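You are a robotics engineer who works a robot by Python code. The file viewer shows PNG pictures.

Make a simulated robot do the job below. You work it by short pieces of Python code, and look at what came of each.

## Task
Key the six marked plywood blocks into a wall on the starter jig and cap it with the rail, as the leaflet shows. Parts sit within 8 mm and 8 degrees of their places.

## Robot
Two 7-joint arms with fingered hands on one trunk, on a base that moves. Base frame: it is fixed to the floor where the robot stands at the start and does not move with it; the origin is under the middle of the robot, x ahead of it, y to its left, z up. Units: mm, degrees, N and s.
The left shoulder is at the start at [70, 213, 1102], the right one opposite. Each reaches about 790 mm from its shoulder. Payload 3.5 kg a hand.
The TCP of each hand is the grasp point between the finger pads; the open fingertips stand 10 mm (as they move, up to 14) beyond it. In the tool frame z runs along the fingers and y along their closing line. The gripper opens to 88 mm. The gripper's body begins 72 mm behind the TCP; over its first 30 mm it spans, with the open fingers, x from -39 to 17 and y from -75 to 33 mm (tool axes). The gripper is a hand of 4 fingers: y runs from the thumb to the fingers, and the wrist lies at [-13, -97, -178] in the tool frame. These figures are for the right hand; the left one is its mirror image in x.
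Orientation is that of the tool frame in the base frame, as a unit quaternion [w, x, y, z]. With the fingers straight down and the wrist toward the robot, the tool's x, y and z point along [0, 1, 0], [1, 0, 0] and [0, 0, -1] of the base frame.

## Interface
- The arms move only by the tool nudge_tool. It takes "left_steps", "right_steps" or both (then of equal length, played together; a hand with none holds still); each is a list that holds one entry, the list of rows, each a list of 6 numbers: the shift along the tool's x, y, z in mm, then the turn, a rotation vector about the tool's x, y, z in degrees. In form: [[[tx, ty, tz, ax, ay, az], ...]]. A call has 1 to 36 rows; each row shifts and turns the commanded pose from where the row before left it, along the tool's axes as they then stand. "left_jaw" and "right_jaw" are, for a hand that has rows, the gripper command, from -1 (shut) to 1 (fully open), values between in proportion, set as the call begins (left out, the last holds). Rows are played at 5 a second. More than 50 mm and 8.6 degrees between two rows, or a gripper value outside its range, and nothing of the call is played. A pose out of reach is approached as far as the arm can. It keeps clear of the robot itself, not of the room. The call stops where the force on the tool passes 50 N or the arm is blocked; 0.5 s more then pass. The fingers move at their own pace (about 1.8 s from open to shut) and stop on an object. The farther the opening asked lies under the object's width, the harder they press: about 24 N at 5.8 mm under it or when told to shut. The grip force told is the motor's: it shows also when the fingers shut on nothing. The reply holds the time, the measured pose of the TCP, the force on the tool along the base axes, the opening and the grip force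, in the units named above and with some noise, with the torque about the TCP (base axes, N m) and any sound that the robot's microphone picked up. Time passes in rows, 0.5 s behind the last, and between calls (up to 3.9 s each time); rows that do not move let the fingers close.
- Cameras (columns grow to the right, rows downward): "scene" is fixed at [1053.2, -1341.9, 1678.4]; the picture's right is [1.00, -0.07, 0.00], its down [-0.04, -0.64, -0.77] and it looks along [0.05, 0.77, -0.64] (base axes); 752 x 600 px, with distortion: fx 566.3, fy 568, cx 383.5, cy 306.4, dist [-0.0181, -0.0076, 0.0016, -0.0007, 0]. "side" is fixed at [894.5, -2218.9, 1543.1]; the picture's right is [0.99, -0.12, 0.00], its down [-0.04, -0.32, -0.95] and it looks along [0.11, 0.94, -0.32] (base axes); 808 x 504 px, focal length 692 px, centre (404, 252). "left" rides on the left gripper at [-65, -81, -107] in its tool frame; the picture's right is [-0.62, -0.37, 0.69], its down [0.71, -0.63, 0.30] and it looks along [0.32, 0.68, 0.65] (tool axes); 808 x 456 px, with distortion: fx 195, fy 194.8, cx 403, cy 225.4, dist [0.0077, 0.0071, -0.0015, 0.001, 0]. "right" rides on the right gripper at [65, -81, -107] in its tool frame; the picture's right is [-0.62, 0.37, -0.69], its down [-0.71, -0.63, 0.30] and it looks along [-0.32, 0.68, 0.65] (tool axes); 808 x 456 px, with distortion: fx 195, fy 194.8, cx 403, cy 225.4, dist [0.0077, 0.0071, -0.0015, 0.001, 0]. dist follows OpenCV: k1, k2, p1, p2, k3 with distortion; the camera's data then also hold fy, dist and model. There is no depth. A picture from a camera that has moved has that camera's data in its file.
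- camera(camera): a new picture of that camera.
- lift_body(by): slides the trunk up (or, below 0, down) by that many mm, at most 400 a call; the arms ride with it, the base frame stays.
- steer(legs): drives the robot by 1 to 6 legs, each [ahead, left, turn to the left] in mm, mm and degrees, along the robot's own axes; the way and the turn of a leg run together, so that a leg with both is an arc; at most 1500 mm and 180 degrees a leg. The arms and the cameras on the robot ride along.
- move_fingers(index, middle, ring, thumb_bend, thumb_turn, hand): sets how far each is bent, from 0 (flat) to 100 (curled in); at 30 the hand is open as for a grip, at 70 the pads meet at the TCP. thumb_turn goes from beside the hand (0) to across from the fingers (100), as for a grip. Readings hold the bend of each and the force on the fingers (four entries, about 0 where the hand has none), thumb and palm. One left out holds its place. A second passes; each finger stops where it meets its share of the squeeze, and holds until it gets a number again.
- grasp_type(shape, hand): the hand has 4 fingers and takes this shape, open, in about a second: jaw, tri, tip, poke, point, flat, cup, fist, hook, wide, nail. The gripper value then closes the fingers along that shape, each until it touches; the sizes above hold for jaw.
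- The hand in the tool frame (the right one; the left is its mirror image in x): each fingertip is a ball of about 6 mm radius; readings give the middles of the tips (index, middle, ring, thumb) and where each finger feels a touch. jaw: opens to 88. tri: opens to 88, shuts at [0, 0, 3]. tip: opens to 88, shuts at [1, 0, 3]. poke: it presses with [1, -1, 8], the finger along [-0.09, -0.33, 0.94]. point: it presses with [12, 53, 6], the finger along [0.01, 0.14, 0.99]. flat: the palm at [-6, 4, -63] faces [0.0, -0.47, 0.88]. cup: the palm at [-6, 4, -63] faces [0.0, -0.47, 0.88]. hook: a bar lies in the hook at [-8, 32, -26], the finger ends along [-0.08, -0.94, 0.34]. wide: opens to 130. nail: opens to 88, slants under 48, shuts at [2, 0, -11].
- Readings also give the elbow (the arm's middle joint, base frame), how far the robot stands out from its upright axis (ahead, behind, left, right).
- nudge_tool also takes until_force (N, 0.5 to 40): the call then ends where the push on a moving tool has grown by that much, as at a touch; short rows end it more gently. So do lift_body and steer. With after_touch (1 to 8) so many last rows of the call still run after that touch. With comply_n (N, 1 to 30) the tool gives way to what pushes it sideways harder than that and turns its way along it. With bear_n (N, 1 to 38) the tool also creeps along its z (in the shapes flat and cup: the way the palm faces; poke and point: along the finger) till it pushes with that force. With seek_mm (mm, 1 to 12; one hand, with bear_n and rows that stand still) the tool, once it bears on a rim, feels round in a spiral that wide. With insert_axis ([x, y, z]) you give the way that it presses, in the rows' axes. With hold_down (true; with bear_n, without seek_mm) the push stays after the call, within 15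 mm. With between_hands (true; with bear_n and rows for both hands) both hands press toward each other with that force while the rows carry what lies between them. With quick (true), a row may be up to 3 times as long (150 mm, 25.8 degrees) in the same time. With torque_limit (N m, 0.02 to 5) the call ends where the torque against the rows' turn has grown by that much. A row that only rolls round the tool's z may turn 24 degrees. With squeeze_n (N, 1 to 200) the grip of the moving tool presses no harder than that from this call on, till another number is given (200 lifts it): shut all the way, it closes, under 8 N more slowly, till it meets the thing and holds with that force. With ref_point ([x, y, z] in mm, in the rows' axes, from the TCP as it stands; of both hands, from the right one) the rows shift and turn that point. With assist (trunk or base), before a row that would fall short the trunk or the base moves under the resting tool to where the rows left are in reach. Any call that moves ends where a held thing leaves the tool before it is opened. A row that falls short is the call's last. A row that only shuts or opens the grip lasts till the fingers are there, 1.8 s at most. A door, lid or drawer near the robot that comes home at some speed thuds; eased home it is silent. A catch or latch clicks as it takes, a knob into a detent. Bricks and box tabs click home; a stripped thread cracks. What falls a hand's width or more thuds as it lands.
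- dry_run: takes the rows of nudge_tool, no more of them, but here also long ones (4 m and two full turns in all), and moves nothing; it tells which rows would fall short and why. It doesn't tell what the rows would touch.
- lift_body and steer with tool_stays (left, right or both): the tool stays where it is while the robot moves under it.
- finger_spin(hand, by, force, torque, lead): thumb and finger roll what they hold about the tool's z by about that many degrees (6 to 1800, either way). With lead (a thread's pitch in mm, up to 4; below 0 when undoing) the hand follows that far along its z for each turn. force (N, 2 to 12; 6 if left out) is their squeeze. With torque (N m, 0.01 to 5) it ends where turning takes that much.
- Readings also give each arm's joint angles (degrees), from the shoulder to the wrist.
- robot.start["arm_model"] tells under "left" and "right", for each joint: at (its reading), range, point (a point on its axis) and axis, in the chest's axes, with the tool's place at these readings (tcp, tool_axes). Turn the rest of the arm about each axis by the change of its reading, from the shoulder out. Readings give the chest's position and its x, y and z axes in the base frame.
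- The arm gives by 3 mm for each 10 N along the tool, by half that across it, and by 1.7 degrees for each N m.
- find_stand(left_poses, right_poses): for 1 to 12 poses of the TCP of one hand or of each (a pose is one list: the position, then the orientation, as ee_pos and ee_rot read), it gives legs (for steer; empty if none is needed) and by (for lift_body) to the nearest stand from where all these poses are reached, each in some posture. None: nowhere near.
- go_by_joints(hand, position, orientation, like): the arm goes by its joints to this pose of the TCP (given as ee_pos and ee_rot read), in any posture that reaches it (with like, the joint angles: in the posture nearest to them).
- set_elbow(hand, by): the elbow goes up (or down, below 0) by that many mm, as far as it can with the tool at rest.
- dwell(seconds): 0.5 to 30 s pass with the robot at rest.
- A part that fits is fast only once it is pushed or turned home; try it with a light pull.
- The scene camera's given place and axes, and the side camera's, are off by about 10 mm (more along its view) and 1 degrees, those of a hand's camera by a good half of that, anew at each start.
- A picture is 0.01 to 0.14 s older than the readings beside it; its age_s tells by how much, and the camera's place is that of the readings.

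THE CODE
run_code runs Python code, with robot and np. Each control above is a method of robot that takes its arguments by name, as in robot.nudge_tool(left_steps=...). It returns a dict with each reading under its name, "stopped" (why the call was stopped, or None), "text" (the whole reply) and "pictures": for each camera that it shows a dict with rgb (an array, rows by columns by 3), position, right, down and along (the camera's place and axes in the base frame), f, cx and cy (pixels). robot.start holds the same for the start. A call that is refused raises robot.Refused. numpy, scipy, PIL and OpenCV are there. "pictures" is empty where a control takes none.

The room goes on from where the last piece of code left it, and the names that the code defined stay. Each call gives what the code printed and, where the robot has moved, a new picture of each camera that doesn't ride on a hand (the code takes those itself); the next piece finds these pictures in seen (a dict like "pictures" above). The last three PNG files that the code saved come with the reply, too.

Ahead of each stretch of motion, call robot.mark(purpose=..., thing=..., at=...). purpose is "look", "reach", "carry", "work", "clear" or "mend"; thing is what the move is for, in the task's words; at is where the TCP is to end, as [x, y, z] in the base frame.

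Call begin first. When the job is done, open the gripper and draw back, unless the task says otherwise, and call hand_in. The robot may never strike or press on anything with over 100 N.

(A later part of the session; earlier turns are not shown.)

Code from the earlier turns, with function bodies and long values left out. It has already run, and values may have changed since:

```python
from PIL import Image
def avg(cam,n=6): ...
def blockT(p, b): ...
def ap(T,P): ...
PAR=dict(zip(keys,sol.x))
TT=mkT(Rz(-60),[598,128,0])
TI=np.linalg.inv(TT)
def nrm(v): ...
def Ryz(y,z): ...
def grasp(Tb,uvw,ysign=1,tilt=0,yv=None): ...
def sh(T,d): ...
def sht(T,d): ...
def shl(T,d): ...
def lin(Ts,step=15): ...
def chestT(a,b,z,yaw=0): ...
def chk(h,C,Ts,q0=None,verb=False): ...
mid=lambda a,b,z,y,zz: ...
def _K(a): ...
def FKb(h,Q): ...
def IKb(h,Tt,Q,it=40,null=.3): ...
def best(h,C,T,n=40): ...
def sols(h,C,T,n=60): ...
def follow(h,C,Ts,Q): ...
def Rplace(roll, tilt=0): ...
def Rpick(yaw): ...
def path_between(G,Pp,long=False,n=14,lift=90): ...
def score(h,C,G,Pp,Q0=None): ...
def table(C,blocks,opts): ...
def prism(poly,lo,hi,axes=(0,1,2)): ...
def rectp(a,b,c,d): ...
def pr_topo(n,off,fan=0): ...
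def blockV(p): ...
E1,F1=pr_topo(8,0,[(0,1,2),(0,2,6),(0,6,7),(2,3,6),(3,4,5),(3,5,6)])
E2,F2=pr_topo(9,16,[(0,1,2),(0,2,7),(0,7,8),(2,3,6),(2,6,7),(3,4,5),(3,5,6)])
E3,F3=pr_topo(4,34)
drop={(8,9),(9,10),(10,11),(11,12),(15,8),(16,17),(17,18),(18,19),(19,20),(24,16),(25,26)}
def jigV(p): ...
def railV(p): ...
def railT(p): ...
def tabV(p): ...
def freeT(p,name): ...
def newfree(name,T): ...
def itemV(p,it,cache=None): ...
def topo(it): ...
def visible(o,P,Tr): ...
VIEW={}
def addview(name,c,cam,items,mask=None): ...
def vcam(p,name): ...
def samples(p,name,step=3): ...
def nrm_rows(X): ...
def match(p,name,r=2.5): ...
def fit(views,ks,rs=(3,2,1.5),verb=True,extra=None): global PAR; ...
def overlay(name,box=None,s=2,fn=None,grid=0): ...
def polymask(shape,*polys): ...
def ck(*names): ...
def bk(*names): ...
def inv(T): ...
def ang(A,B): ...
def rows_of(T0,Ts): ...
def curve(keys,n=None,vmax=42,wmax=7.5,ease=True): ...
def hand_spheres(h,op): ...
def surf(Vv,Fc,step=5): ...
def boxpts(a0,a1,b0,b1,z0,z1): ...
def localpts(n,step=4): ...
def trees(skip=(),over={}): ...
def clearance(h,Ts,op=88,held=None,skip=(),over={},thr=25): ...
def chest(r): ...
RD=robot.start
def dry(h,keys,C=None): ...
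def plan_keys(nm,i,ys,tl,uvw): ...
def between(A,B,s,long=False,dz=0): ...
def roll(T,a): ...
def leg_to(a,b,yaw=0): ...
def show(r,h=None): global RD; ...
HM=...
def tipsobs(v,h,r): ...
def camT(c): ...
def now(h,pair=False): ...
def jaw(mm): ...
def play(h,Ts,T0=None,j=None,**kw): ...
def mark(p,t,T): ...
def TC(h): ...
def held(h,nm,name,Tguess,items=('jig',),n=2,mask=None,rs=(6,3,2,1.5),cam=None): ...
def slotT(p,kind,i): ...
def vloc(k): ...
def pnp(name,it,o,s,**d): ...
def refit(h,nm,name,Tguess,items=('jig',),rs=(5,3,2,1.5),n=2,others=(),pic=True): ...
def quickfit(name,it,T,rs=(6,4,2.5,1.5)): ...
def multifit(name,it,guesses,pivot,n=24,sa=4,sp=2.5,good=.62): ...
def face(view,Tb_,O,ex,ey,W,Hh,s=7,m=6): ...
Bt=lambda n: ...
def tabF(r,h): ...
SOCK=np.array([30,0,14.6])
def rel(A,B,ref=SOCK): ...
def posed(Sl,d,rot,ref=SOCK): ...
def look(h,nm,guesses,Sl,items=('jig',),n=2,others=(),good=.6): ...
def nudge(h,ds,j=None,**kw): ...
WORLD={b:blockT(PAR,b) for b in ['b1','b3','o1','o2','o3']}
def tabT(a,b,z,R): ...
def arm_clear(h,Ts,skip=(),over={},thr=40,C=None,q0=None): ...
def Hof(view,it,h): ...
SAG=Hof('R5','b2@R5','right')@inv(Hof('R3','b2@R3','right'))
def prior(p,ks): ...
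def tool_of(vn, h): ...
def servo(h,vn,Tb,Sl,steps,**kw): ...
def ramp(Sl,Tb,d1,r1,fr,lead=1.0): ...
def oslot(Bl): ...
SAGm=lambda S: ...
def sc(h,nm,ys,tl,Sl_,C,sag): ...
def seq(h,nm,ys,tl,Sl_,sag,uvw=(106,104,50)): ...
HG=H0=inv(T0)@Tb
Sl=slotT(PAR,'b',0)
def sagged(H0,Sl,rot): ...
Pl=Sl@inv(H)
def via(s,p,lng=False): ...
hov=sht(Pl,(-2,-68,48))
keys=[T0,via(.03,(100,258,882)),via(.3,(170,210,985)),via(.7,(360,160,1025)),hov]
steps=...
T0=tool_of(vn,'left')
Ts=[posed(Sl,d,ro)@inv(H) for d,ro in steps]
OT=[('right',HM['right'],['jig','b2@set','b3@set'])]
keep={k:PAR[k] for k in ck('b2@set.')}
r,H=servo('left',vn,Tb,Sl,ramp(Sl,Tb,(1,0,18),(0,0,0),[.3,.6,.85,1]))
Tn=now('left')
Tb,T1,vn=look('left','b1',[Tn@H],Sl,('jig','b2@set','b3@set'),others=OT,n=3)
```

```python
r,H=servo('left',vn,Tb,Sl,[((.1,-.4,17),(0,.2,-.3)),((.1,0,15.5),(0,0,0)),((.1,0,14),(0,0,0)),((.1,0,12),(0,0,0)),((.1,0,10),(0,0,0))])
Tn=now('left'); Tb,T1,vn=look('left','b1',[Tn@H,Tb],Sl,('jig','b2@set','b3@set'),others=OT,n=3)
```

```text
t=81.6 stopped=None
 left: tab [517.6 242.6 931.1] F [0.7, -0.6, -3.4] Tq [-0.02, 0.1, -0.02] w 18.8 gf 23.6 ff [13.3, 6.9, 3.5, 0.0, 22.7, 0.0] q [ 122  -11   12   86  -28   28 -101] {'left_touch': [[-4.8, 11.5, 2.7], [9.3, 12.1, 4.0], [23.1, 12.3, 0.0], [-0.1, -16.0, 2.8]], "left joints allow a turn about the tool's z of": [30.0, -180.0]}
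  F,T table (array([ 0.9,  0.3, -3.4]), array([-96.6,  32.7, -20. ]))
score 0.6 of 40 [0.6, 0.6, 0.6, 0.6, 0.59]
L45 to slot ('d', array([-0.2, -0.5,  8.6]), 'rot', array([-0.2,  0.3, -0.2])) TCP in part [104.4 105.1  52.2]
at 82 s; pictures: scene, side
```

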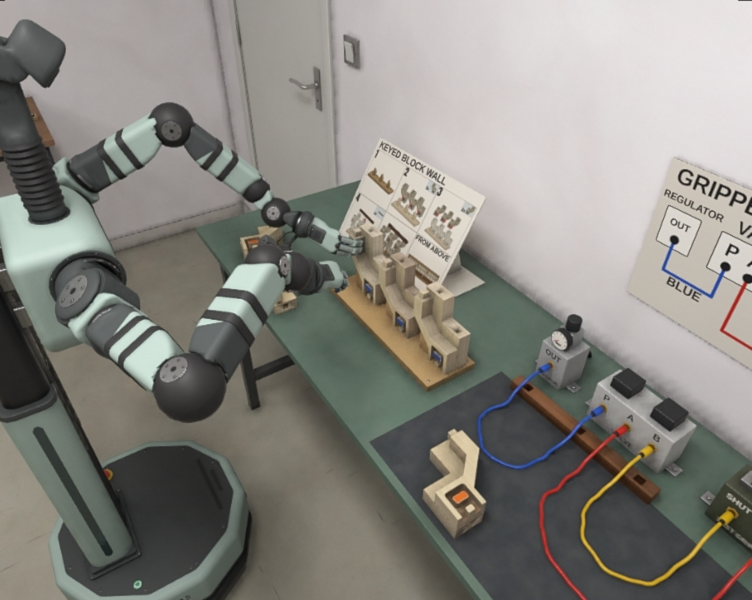

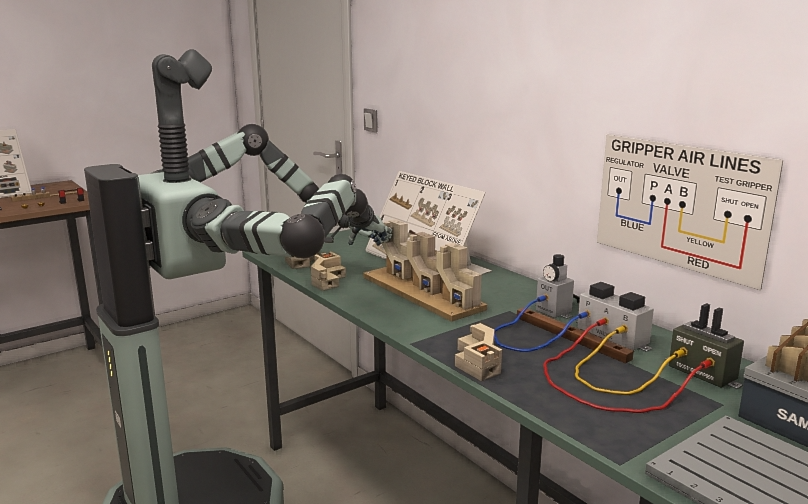

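```python
mark('work','blue-marked block pressed home on the left pin',Sl@inv(H))
r,H=servo('left',vn,Tb,Sl,[((0,-.3,5.5),(0,0,0)),((0,-.3,2),(0,0,0)),((.5,-.3,-1),(0,0,0)),((1.2,0,-4),(0,0,0)),((2,.3,-7),(0,0,0)),((2,.3,-7),(0,0,0))])
Tb,T1,vn=look('left','b1',[posed(Sl,(0,0,1.2),(0,0,0))],Sl,('jig','b2@set','b3@set'),others=OT,n=2,good=.55)
if rel(Sl,Tb)[1][2]<3:
    mark('clear','blue-marked block on the left pin',shl(now('left'),(0,0,-55)))
    r=nudge('left',[(-.5,0,2),(-.5,0,3)]+[(0,0,0)]*3,j=jaw(60))
    Tb,T1,vn=look('left','b1',[Tb],Sl,('jig','b2@set','b3@set'),others=OT,n=3,good=.55); newfree('b1@set',Tb); WORLD['b1']=Tb.copy(); vb1=vn
    G=grasp(WORLD['o1'],(106,104,49),1,45); pre=shl(G,(0,0,-52)); T0=now('left')
    m=between(T0,pre,.35); m[:3,3]=ap(TT,[410,165,985]); m2=between(T0,pre,.8); m2[:3,3]=ap(TT,[215,180,950])
    Ts=curve([T0,shl(T0,(0,0,-32)),m,m2,pre],wmax=8); clearance('left',Ts+curve([pre,G]),op=60); arm_clear('left',Ts+[G]); print(len(Ts),dry('left',Ts+[G])['text'][:50])
```

```text
t=82.9 stopped=None
 left: tab [518.4 242.9 921.9] F [-2.6, 1.4, 8.0] Tq [-0.02, -0.01, 0.09] w 19.7 gf 24.0 ff [12.7, 6.3, 3.1, 0.0, 24.5, 0.0] q [ 120  -12   12   85  -28   30 -102] {'left_touch': [[-7.3, 11.7, 3.6], [10.1, 11.8, 2.6], [22.8, 12.4, -0.3], [-0.4, -16.1, 2.0]], "left joints allow a turn about the tool's z of": [30.0, -170.0]}
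  F,T table (array([-2.5, -1.6,  8. ]), array([ -1.3, -22.3,  90. ]))
score 0.55 of 40 [0.55, 0.55, 0.55, 0.55, 0.47]
L46 to slot ('d', array([ 0.2, -0.8,  1.2]), 'rot', array([ 0. ,  0. , -0.2])) TCP in part [103.3 104.6  52.5]
t=84.4 stopped=None
 left: tab [518.2 243.9 921.3] F [-0.1, 0.1, 0.8] Tq [0.02, 0.0, 0.0] w 58.6 gf 0.2 ff [0.0, 0.0, 0.1, 0.0, 0.0, 0.0] q [ 120  -12   12   85  -28   29 -102] {'left_mean force': [-0.07, 0.07, -0.1], 'right_mean force': [-0.05, 0.07, 0.19], "left joints allow a turn about the tool's z of": [30.0, -170.0]}
  F,T table (array([-0.1, -0. , -0.1]), array([10. , 17.3,  0. ]))
score 0.51 of 40 [0.51, 0.51, 0.51, 0.51, 0.51]
L47 to slot ('d', array([ 0. , -0.5,  0.9]), 'rot', array([ 0. , -0.1, -0.2])) TCP in part [103.4 104.2  51.6]
   ('hand', 'b1') 0:15(s0)
   ('hand', 'o1') 18:24(s9) 19:17(s9) 20:16(s0) 21:12(s0)
   margins [14, 18, 23, 27, 32, 32, 31, 31, 31, 31, 32, 33, 35, 37, 41, 46, 52, 58, 61, 64] [106.  49.  29.  73. -18. -35. -26.]
19 every row is in reach
left fingertips at the last
at 84 s; pictures: scene, side
```

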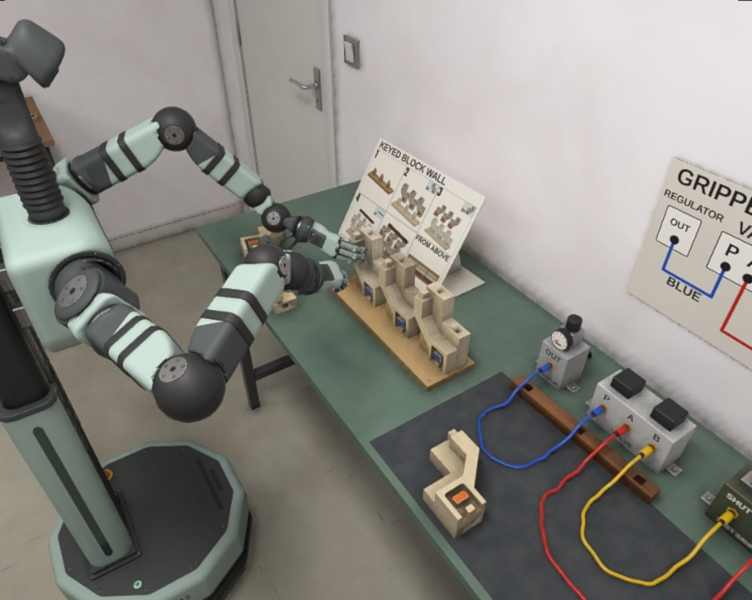

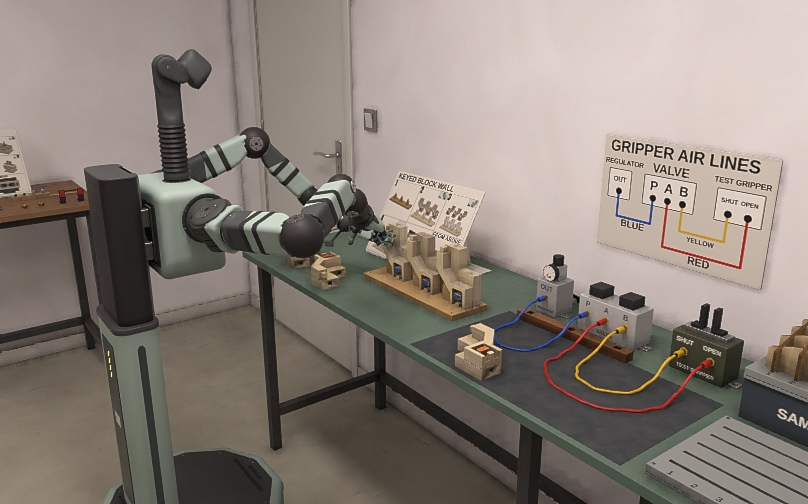

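```python
mark('reach','orange-marked block at the left',G)
r=play('left',Ts,T0)
SET=['jig','b1@set','b2@set','b3@set']
Tb,T1,vn=look('left','o1',[WORLD['o1']],WORLD['o1'],SET+['o2'],n=3)
overlay(vn,None,1.8,'a.png')
G=grasp(Tb,(106,104,49),1,45); T0=tool_of(vn,'left')
if np.linalg.norm(rel(WORLD['o1'],Tb)[1])<4:
    r=play('left',curve([T0,G],n=4),T0)
    Tb,T1,vn=look('left','o1',[Tb],WORLD['o1'],SET+['o2']); print(ap(inv(Tb),tool_of(vn,'left')[:3,3]))
```

```text
t=89.2 stopped=None
 left: tab [162.4 183.6 885.9] F [-0.3, -0.4, 0.2] Tq [0.02, 0.01, 0.02] w 60.7 gf 0.0 ff [0.1, 0.1, 0.0, 0.0, 0.0, 0.0] q [111  47  19  67 -29 -41 -16] {"left joints allow a turn about the tool's z of": [40.0, -120.0]}
  off target [ 1.6 -0.9 -0.3] 0.42 rows 19
score 0.75 of 1 [0.75]
L48 to slot ('d', array([ 0.5,  0.4, -0.2]), 'rot', array([ 0.2, -0.1, -0. ])) TCP in part [105.1 139.4  85.6]
t=91.0 stopped=None
 left: tab [195.3 176.  851.1] F [-0.5, -0.6, -0.3] Tq [-0.04, -0.02, 0.03] w 60.7 gf 0.0 ff [0.0, 0.0, 0.0, 0.1, 0.0, 0.1] q [108  45  19  73 -30 -33 -18] {"left joints allow a turn about the tool's z of": [40.0, -130.0]}
  off target [-2.4  0.3 -0.2] 0.34 rows 4
score 0.76 of 1 [0.76]
L49 to slot ('d', array([ 0.5,  0.5, -0.3]), 'rot', array([ 0.3, -0.1,  0. ])) TCP in part [105.7 106.4  48.7]
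[105.7 105.   48.7]
at 91 s; pictures: scene, side, a.png
```

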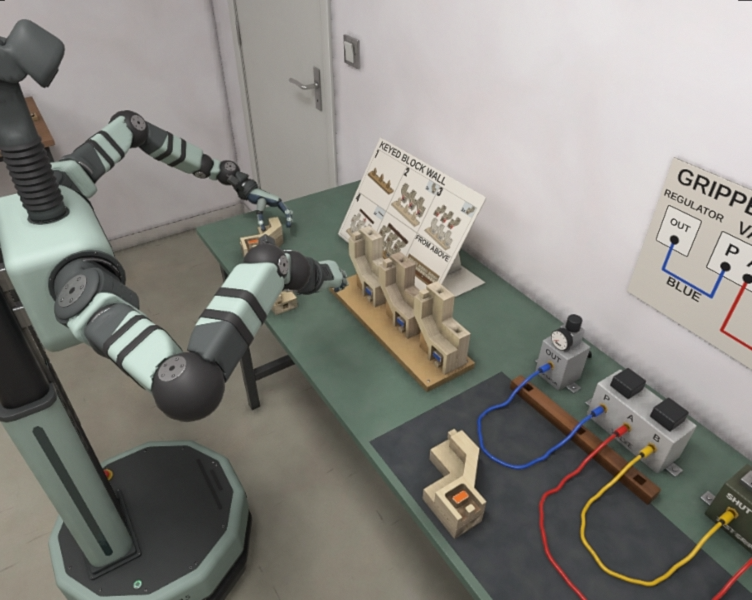

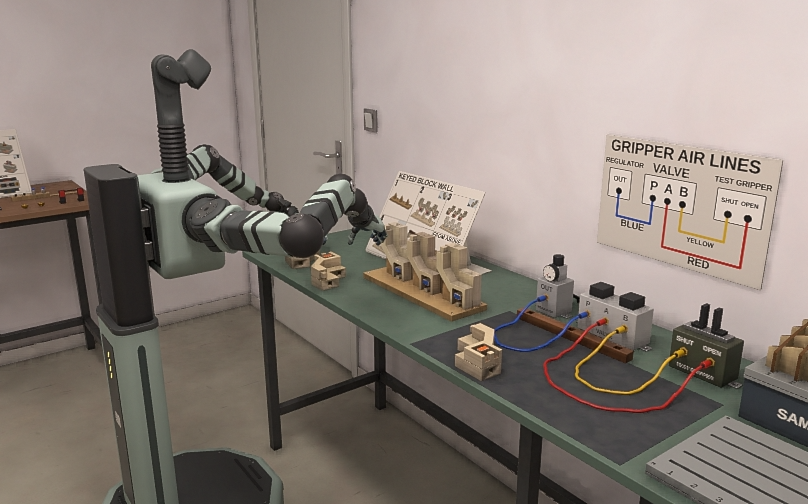

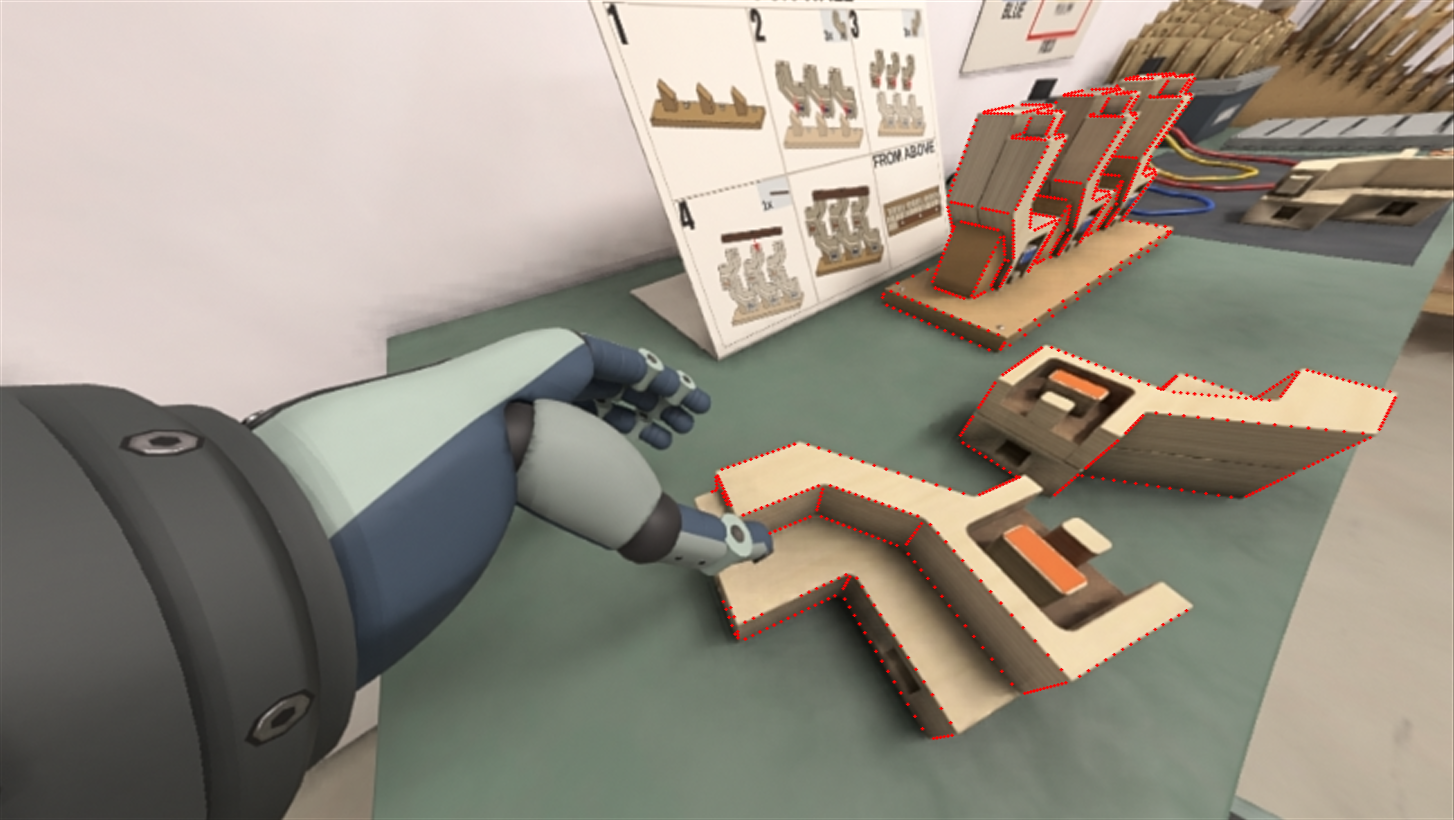

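```python
r=nudge('left',[(0,0,0)],j=-1)
Tb,T1,vn=look('left','o1',[Tb],WORLD['o1'],SET+['o2']); T0=tool_of(vn,'left'); H0=inv(T0)@Tb; vg=vn
addview('R50',avg('right',4),'R0',SET+['o2'],HM['right']); addview('S50',avg('scene',6),'S0',SET); addview('D50',avg('side',6),'D0',SET)
VS=['R50','S50','D50','L48','L49','R26','L44','L45']
fit(VS,ck('b1@set.','b2@set.','b3@set.','R50:','L48:','L49:','R26:','L44:','L45:'),rs=(2,1.5),verb=False)
for i,n in enumerate(['b1','b2','b3']): WORLD[n]=freeT(PAR,n+'@set'); print(n,rel(slotT(PAR,'b',i),WORLD[n]))
Sl=oslot(WORLD['b1']); print(ap(TI,ap(Sl,SOCK)))
H=SAGm(SAG)@H0; Pl=Sl@inv(H); hov=sht(Pl,(-3,-30,40))
print(ap(TI,T0[:3,3]),ap(TI,hov[:3,3]))
keys=[T0,via(.03,(197,175,882)),via(.35,(280,165,1030)),via(.75,(470,165,1125)),hov]
Ts=curve(keys,wmax=6.5,vmax=34); print(len(Ts)); clearance('left',Ts,op=27,held=('o1',H0),thr=35); clearance('left',Ts[-8:],op=27,held=('o1',H),thr=35); arm_clear('left',Ts+[Pl],skip=('o1',)); print(dry('left',Ts+[Pl])['text'][:100])
```

```text
t=93.2 stopped=None
 left: tab [197.4 175.1 851.7] F [0.3, 0.1, -0.2] Tq [0.02, -0.14, -0.06] w 19.8 gf 23.9 ff [13.4, 7.1, 2.4, 0.0, 23.1, 0.0] q [108  45  19  73 -30 -33 -18] {'left_mean force': [0.1, 0.34, -0.04], 'left_touch': [[-3.7, 12.0, 3.0], [9.9, 11.5, 3.0], [23.5, 12.2, 1.1], [-0.3, -15.4, 2.3]], 'right_mean force': [0.03, 0.16, 0.01], "left joints allow a turn about the tool's z of": [40.0, -130.0]}
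  F,T table (array([-0.2,  0.3, -0. ]), array([131.2, -52.7, -60. ]))
score 0.75 of 1 [0.75]
L50 to slot ('d', array([ 0.6, -0.1, -0.4]), 'rot', array([ 0.3, -0.1,  0.3])) TCP in part [106.6 105.8  48.8]
b1 ('d', array([-0.2, -0.5,  0.4]), 'rot', array([-0.2, -0.1,  0. ]))
b2 ('d', array([ 0.3, -0.6,  0.9]), 'rot', array([ 0. , -0.3,  0.4]))
b3 ('d', array([0.3, 0.5, 1.1]), 'rot', array([ 0.3,  0.1, -0.1]))
[516.6 251.6 954.2]
[197.3 174.9 850.8] [ 592.1  189.2 1100.6]
21
   ('held', 'table') 0:12 1:34
   ('held', 'b1') 6:31 7:27
   margins [55, 51, 44, 38, 33, 29, 26, 23, 20, 18, 17, 15, 15, 14, 14, 14, 16, 16, 13, 11, 11, 10] [136. -13.  37.  74.   3.  -6. -86.]
every row is in reach
left fingertips at the last pose, as now bent (base frame): [[1093.0, -289.0,
at 93 s; pictures: scene, side
```

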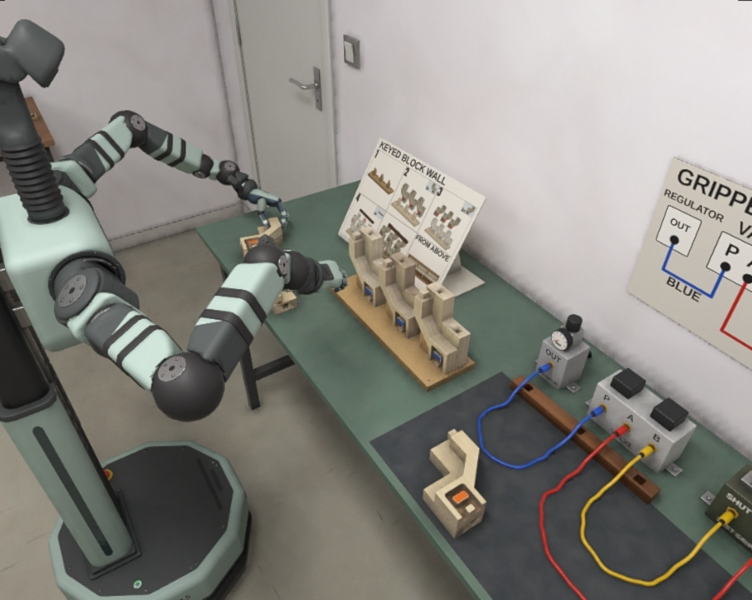

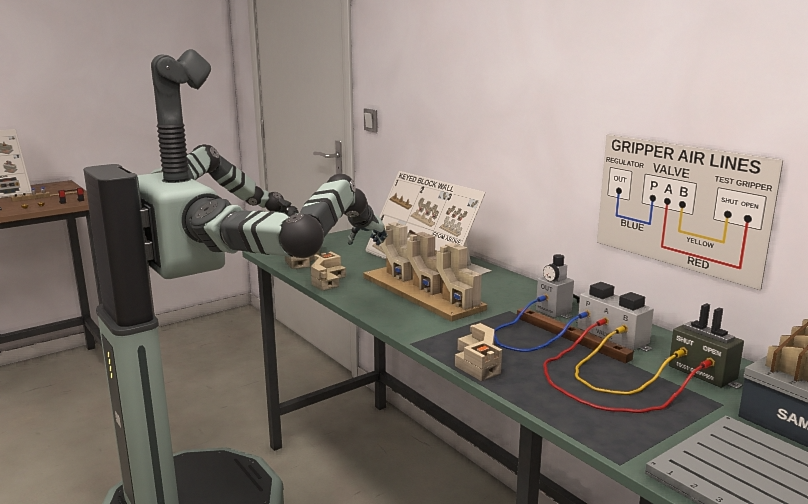

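```python
mark('carry','orange-marked block onto the left blue block',Pl)
r=play('left',Ts,T0); print(tabF(r,'left'))
OT=[('right',HM['right'],SET)]
Tn=now('left'); Tb,T1,vn=look('left','o1',[Tn@H,Tn@H0],Sl,SET,others=OT,n=3)
overlay(vn,(250,0,808,456),2.2,'a.png'); overlay(vn+'ri',(200,0,560,300),3.4,'b.png')
```

```text
t=97.9 stopped=None
 left: tab [ 592.4  191.6 1098.9] F [-0.5, 0.3, -3.1] Tq [-0.16, -0.04, -0.01] w 17.5 gf 24.4 ff [14.3, 6.2, 2.3, 0.0, 22.7, 0.1] q [147 -14  34  81  -2  -8 -78] {'left_touch': [[-8.8, 12.3, 3.6], [8.4, 10.8, 2.7], [22.6, 10.6, -0.5], [-1.3, -16.1, 1.8]], "left joints allow a turn about the tool's z of": [10.0, -50.0]}
  off target [ 0.4  1.5 -1.2] 0.42 rows 21
(array([-0.5, -0.3, -3.1]), array([ -45.4, -158.6,  -10. ]))
score 0.6 of 40 [0.6, 0.6, 0.6, 0.6, 0.6]
L51 to slot ('d', array([ -2.8, -35.3,  37.1]), 'rot', array([-5.3,  0.5, -0.7])) TCP in part [108.1 105.7  50. ]
at 98 s; pictures: scene, side, a.png, b.png
```

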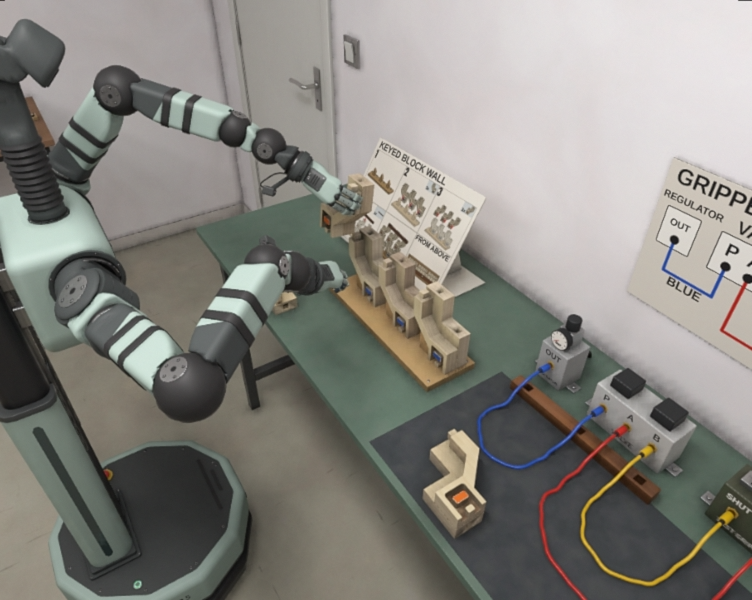

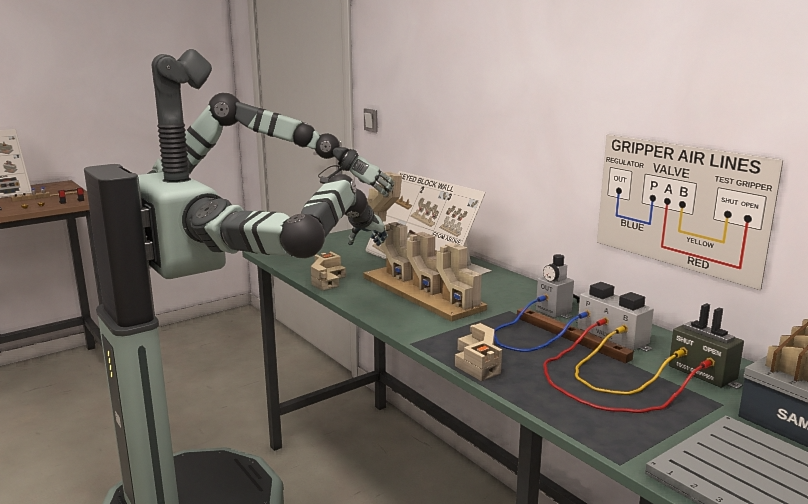

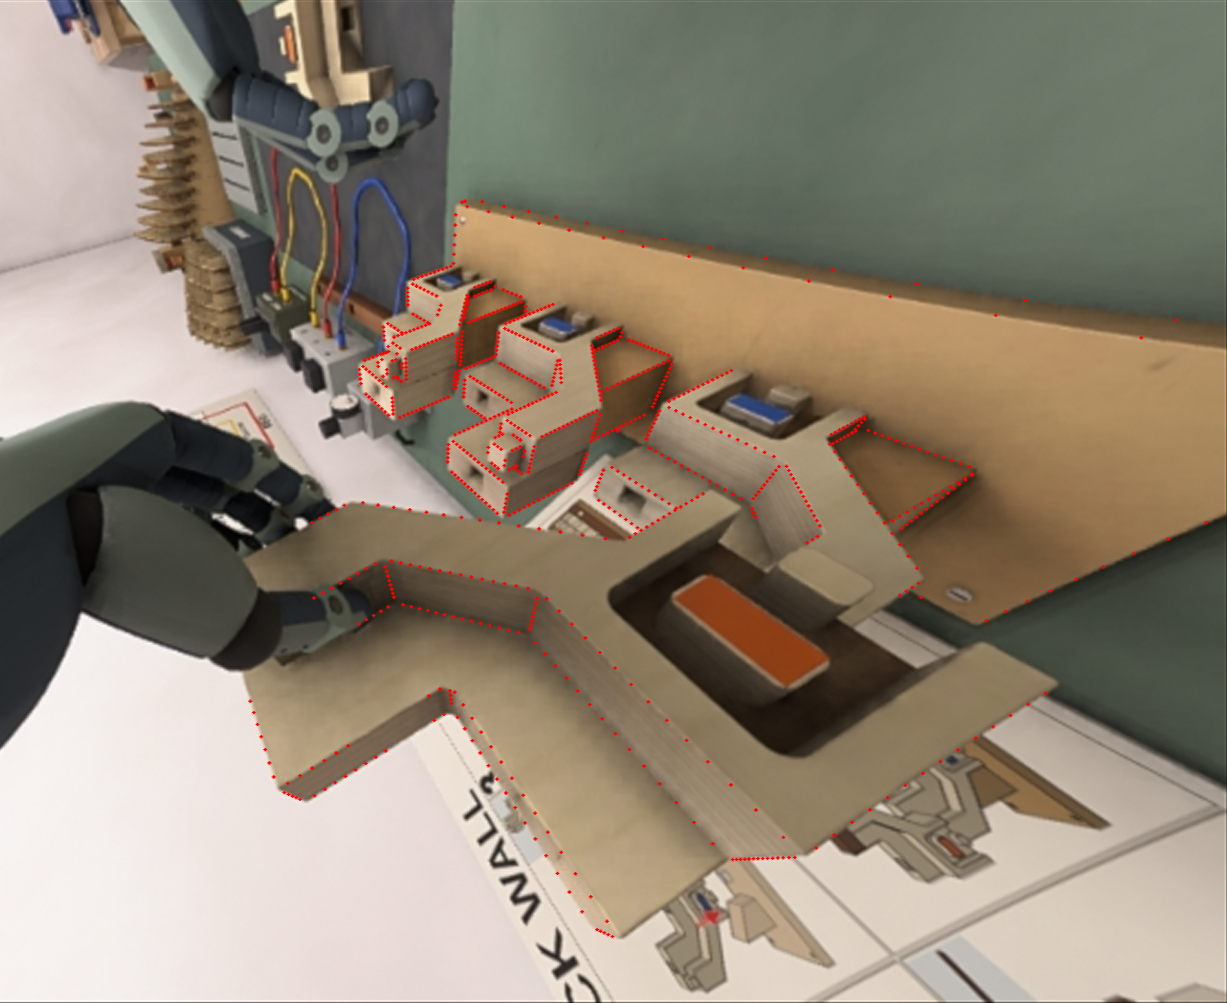

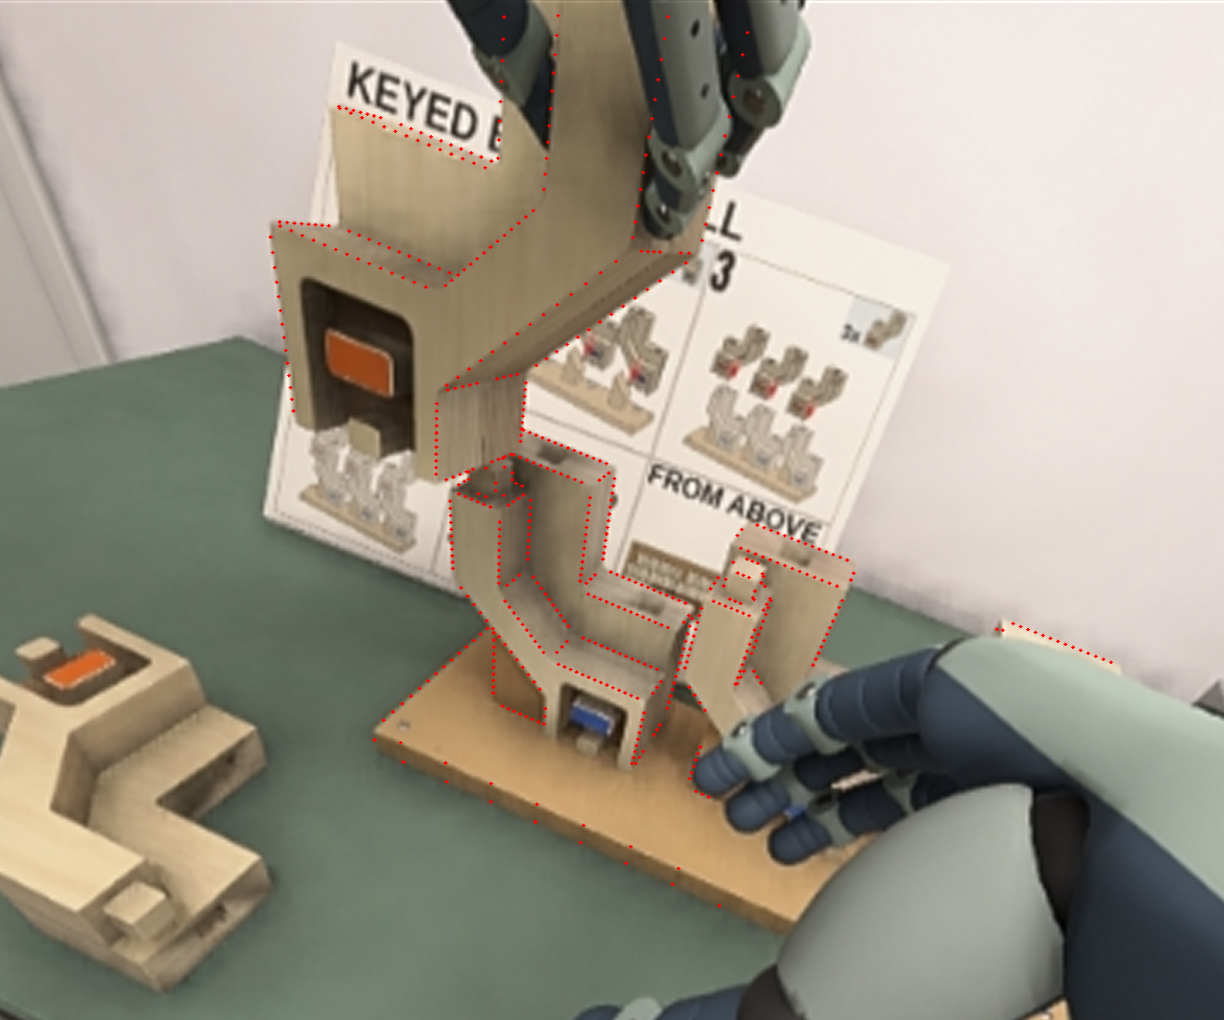

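```python
ims=[face(v,T,(0,0,PAR['T']),(1,0,0),(0,1,0),60,60,s=9) for v,T in [('L1',blockT(PAR,'b2')),('L48',freeT(PAR,'o1@L48')),('R18',blockT(PAR,'b3')),('R23',freeT(PAR,'b3@R23'))]]
Image.fromarray(np.vstack([np.hstack(ims[:2]),np.hstack(ims[2:])])).save('a.png')
```

```text
at 98 s; pictures: a.png
```

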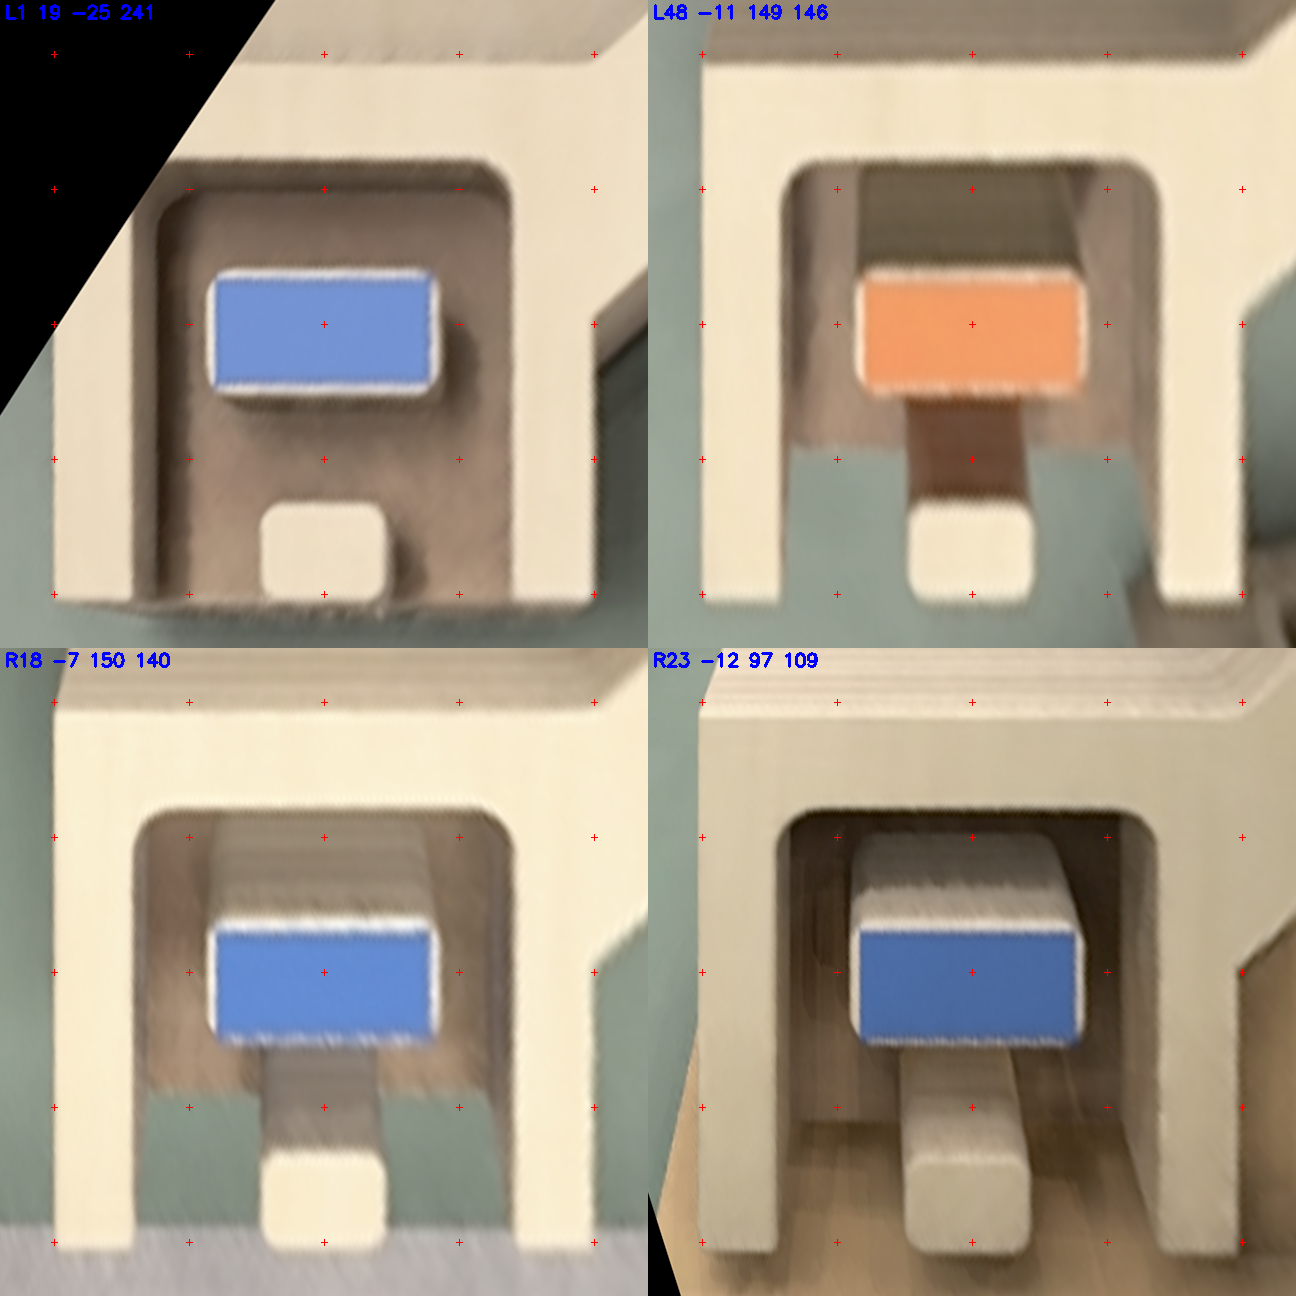

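```python
V0=-.8
def Fpoly(p): return [(0,V0),(p['W'],V0),(p['W'],p['h1']),(p['U'],p['h2']),(p['U'],p['Hf']),(p['u4'],p['Hf']),(p['u4'],p['h4']),(p['u5'],p['h5']),(0,p['h5'])]
def Bpoly(p): return [(0,V0),(p['W'],V0),(p['W'],p['h1']),(p['U'],p['h2']),(p['U'],p['H']),(p['u3'],p['H']),(p['u3'],p['h3']),(0,p['h3'])]
XS=[((8.8,0),(8.8,44)),((51.1,0),(51.1,44)),((13,48.3),(47,48.3)),((0,V0),(8.8,V0)),((51.1,V0),(59.8,V0)),((23,1),(23,8.5)),((36.9,1),(36.9,8.5)),((24.5,V0),(35.5,V0))]
def blockV(p): return np.vstack([prism(Bpoly(p),0,p['t']),prism(Fpoly(p),p['t'],p['T']),prism(rectp(p['pu0'],p['pu1'],p['Hf'],p['Hf']+p['ph']),p['pw0'],p['pw1']),[(*q,p['T']) for e in XS for q in e],[(0,p['h5'],p['t']),(0,p['h3'],p['t'])]])
BE=[e for e in E1+E2+E3 if e not in drop]+[(42+2*k,43+2*k) for k in range(len(XS)+1)]
SOCK=np.array([29.9,V0,14.6])
mR=np.maximum(HM['right'],polymask((456,808),[(325,0),(362,0),(365,48),(350,40)],[(382,0),(445,0),(432,45),(400,73),(386,70)]))
VIEW[vn+'ri']['mask']=mR; it='o1@'+vn; Sl=oslot(WORLD['b1']); keep=Tb.copy()
for vs in ([vn],[vn+'ri'],[vn,vn+'ri']):
    newfree(it,keep); fit(vs,ck(it+'.',*[v+':' for v in vs]),rs=(4,2.5,1.5),verb=False); print(vs,rel(Sl,freeT(PAR,it)),[round(float(PAR[k]),1) for v in vs for k in ck(v+':')[:3]])
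Tb=freeT(PAR,it); overlay(vn,(330,130,760,456),3,'a.png')
```

```text
['L51'] ('d', array([ -3. , -35.4,  36.4]), 'rot', array([-5.2,  0.5, -0.5])) [0.4, 1.2, 0.5]
['L51ri'] ('d', array([ -1.3, -35.9,  38.3]), 'rot', array([-4. ,  0.9, -1.7])) [0.6, -0.3, 0.5]
['L51', 'L51ri'] ('d', array([ -2.9, -35.3,  36.4]), 'rot', array([-5.3,  0.5, -0.7])) [0.4, 1.4, 0.6, 0.6, 0.1, 0.5]
at 98 s; pictures: a.png
```

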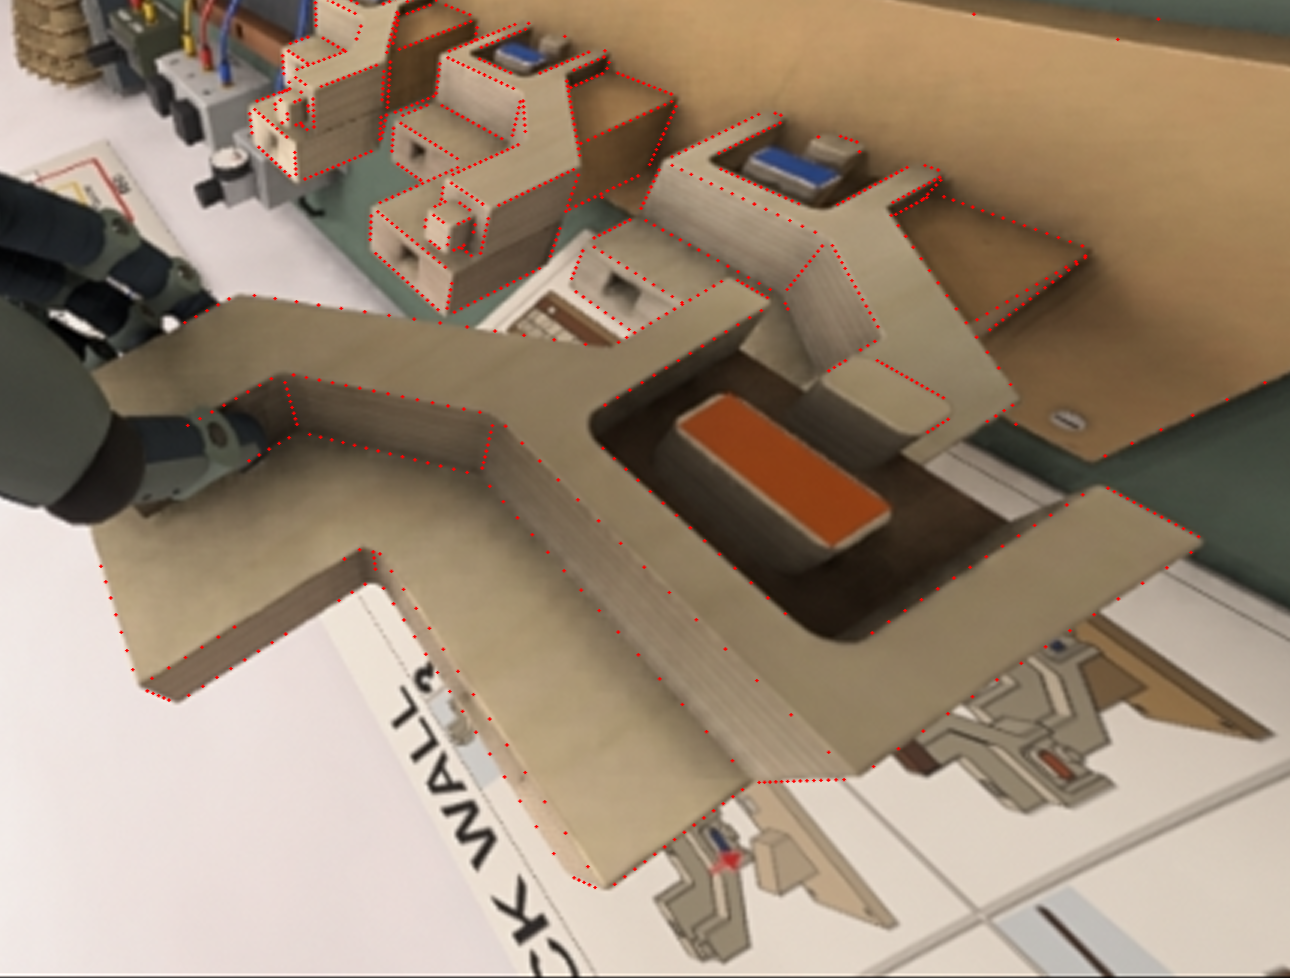

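```python
r,H=servo('left',vn,Tb,Sl,ramp(Sl,Tb,(0,.8,19.5),(.6,0,0),[.12,.35,.6,.8,.93,1],1.12))
OT=[('right',mR,SET)]
Tn=now('left'); Tb,T1,vn=look('left','o1',[Tn@H],Sl,SET,others=OT,n=3,good=.55); overlay(vn+'ri',(260,0,480,220),5,'a.png')
```

```text
t=100.1 stopped=None
 left: tab [ 594.2  218.  1080.7] F [0.7, 0.0, -3.6] Tq [-0.18, 0.0, -0.04] w 17.9 gf 23.7 ff [14.9, 6.0, 2.2, 0.0, 23.3, 0.1] q [140 -13  37  79   4   0 -86] {'left_touch': [[-3.6, 13.5, 2.4], [9.2, 10.8, 3.6], [23.3, 9.1, 0.0], [0.0, -16.1, 2.8]], "left joints allow a turn about the tool's z of": [10.0, -130.0]}
  F,T table (array([ 0.4,  0.6, -3.6]), array([ -90. , -155.9,  -40. ]))
score 0.55 of 5 [0.55, 0.23, 0.18, 0.17, 0.11]
L52 to slot ('d', array([ 3.1, -7.8, 16. ]), 'rot', array([-2.8, -3. ,  3.1])) TCP in part [108.2 104.9  51. ]
at 100 s; pictures: scene, side, a.png
```

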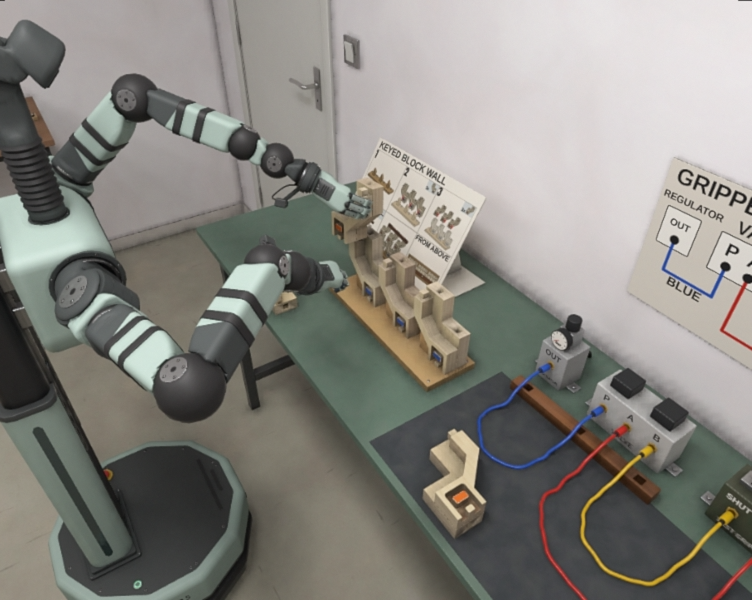

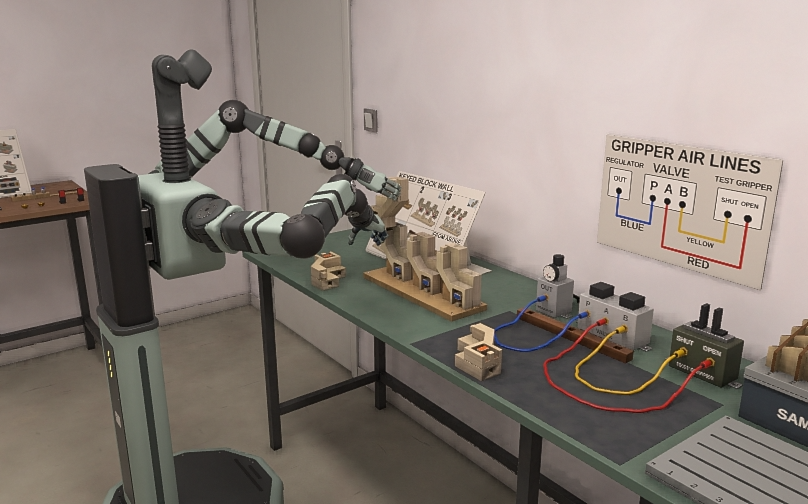

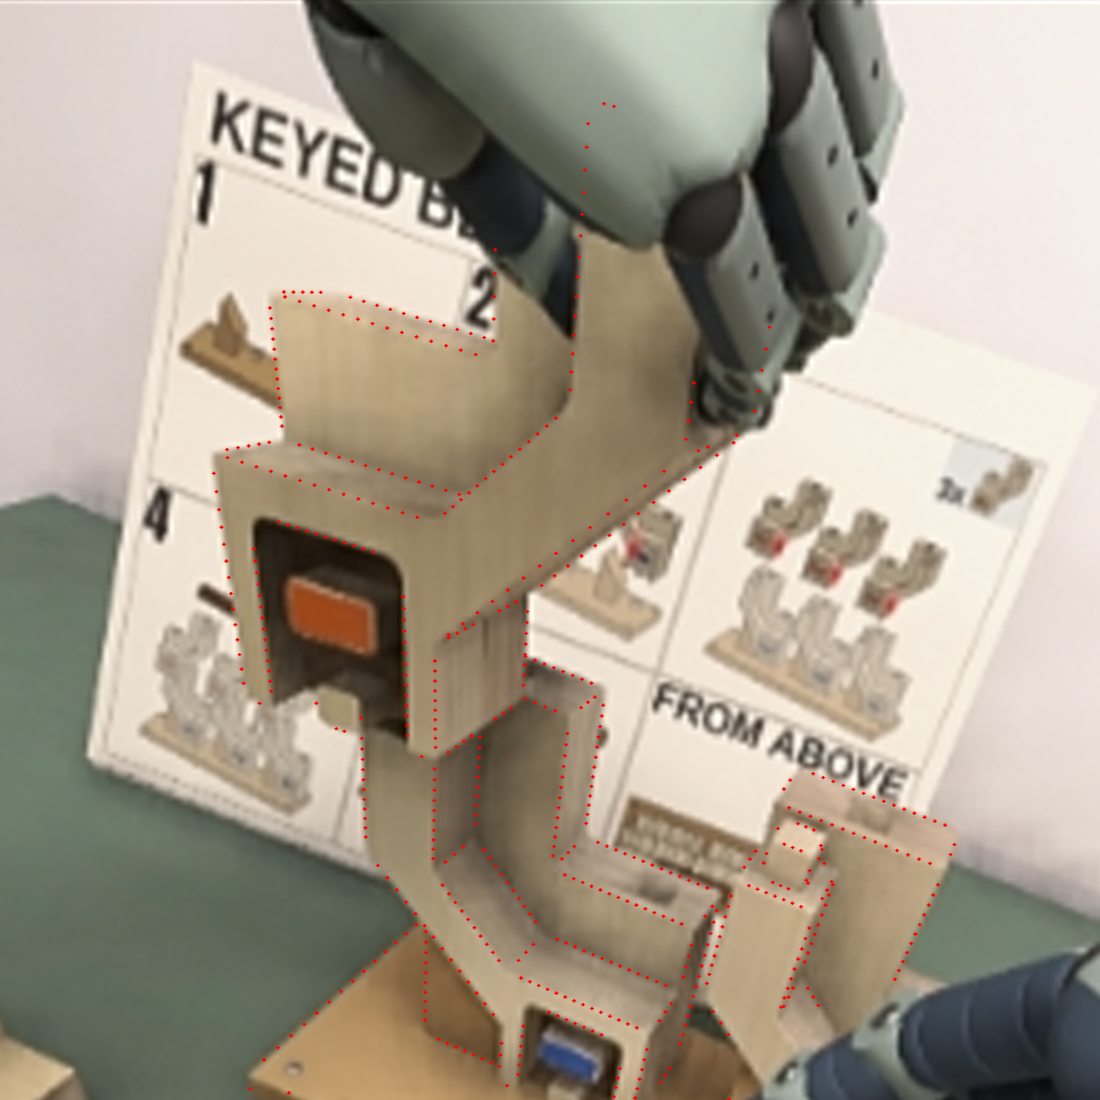

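```python
print('pads in part',ap(inv(Tb)@tool_of(vn,'left'),RD['left_touch']))
r,H=servo('left',vn,Tb,Sl,[((2.5,-6.5,17.5),(-2.2,-2.4,2.5)),((1.5,-4,19),(-1.2,-1.4,1.5)),((.6,-1.5,19.5),(-.3,-.5,.5)),((0,0,19),(.2,0,0)),((0,.3,18.7),(.3,0,0))])
Tn=now('left'); Tb,T1,vn=look('left','o1',[Tn@H],Sl,SET,others=OT,n=3,good=.55); print('pads in part',ap(inv(Tb)@tool_of(vn,'left'),RD['left_touch']))
```

```text
pads in part [[119.6  98.9  50. ]
 [118.5 109.7  42.6]
 [118.6 123.9  38.8]
 [ 90.7 105.3  46.6]]
t=101.4 stopped=None
 left: tab [ 593.5  216.4 1078.3] F [0.2, 0.8, -3.7] Tq [-0.18, 0.0, -0.01] w 17.9 gf 23.8 ff [15.1, 5.9, 2.1, 0.1, 23.2, 0.1] q [141 -13  35  80   1   2 -90] {'left_touch': [[-5.7, 12.9, 2.9], [9.9, 11.3, 3.3], [23.2, 9.2, -0.2], [0.0, -16.7, 1.5]], "left joints allow a turn about the tool's z of": [10.0, -140.0]}
  F,T table (array([-0.6,  0.6, -3.7]), array([ -90. , -155.9,  -10. ]))
score 0.61 of 1 [0.61]
L53 to slot ('d', array([ 0.7, -0.8, 18.1]), 'rot', array([-0.6, -0.3, -0.3])) TCP in part [108.2 106.1  50. ]
pads in part [[118.8  96.9  50.4]
 [119.2 110.4  42.5]
 [118.9 123.9  39.1]
 [ 90.2 106.2  47.7]]
at 101 s; pictures: scene, side
```

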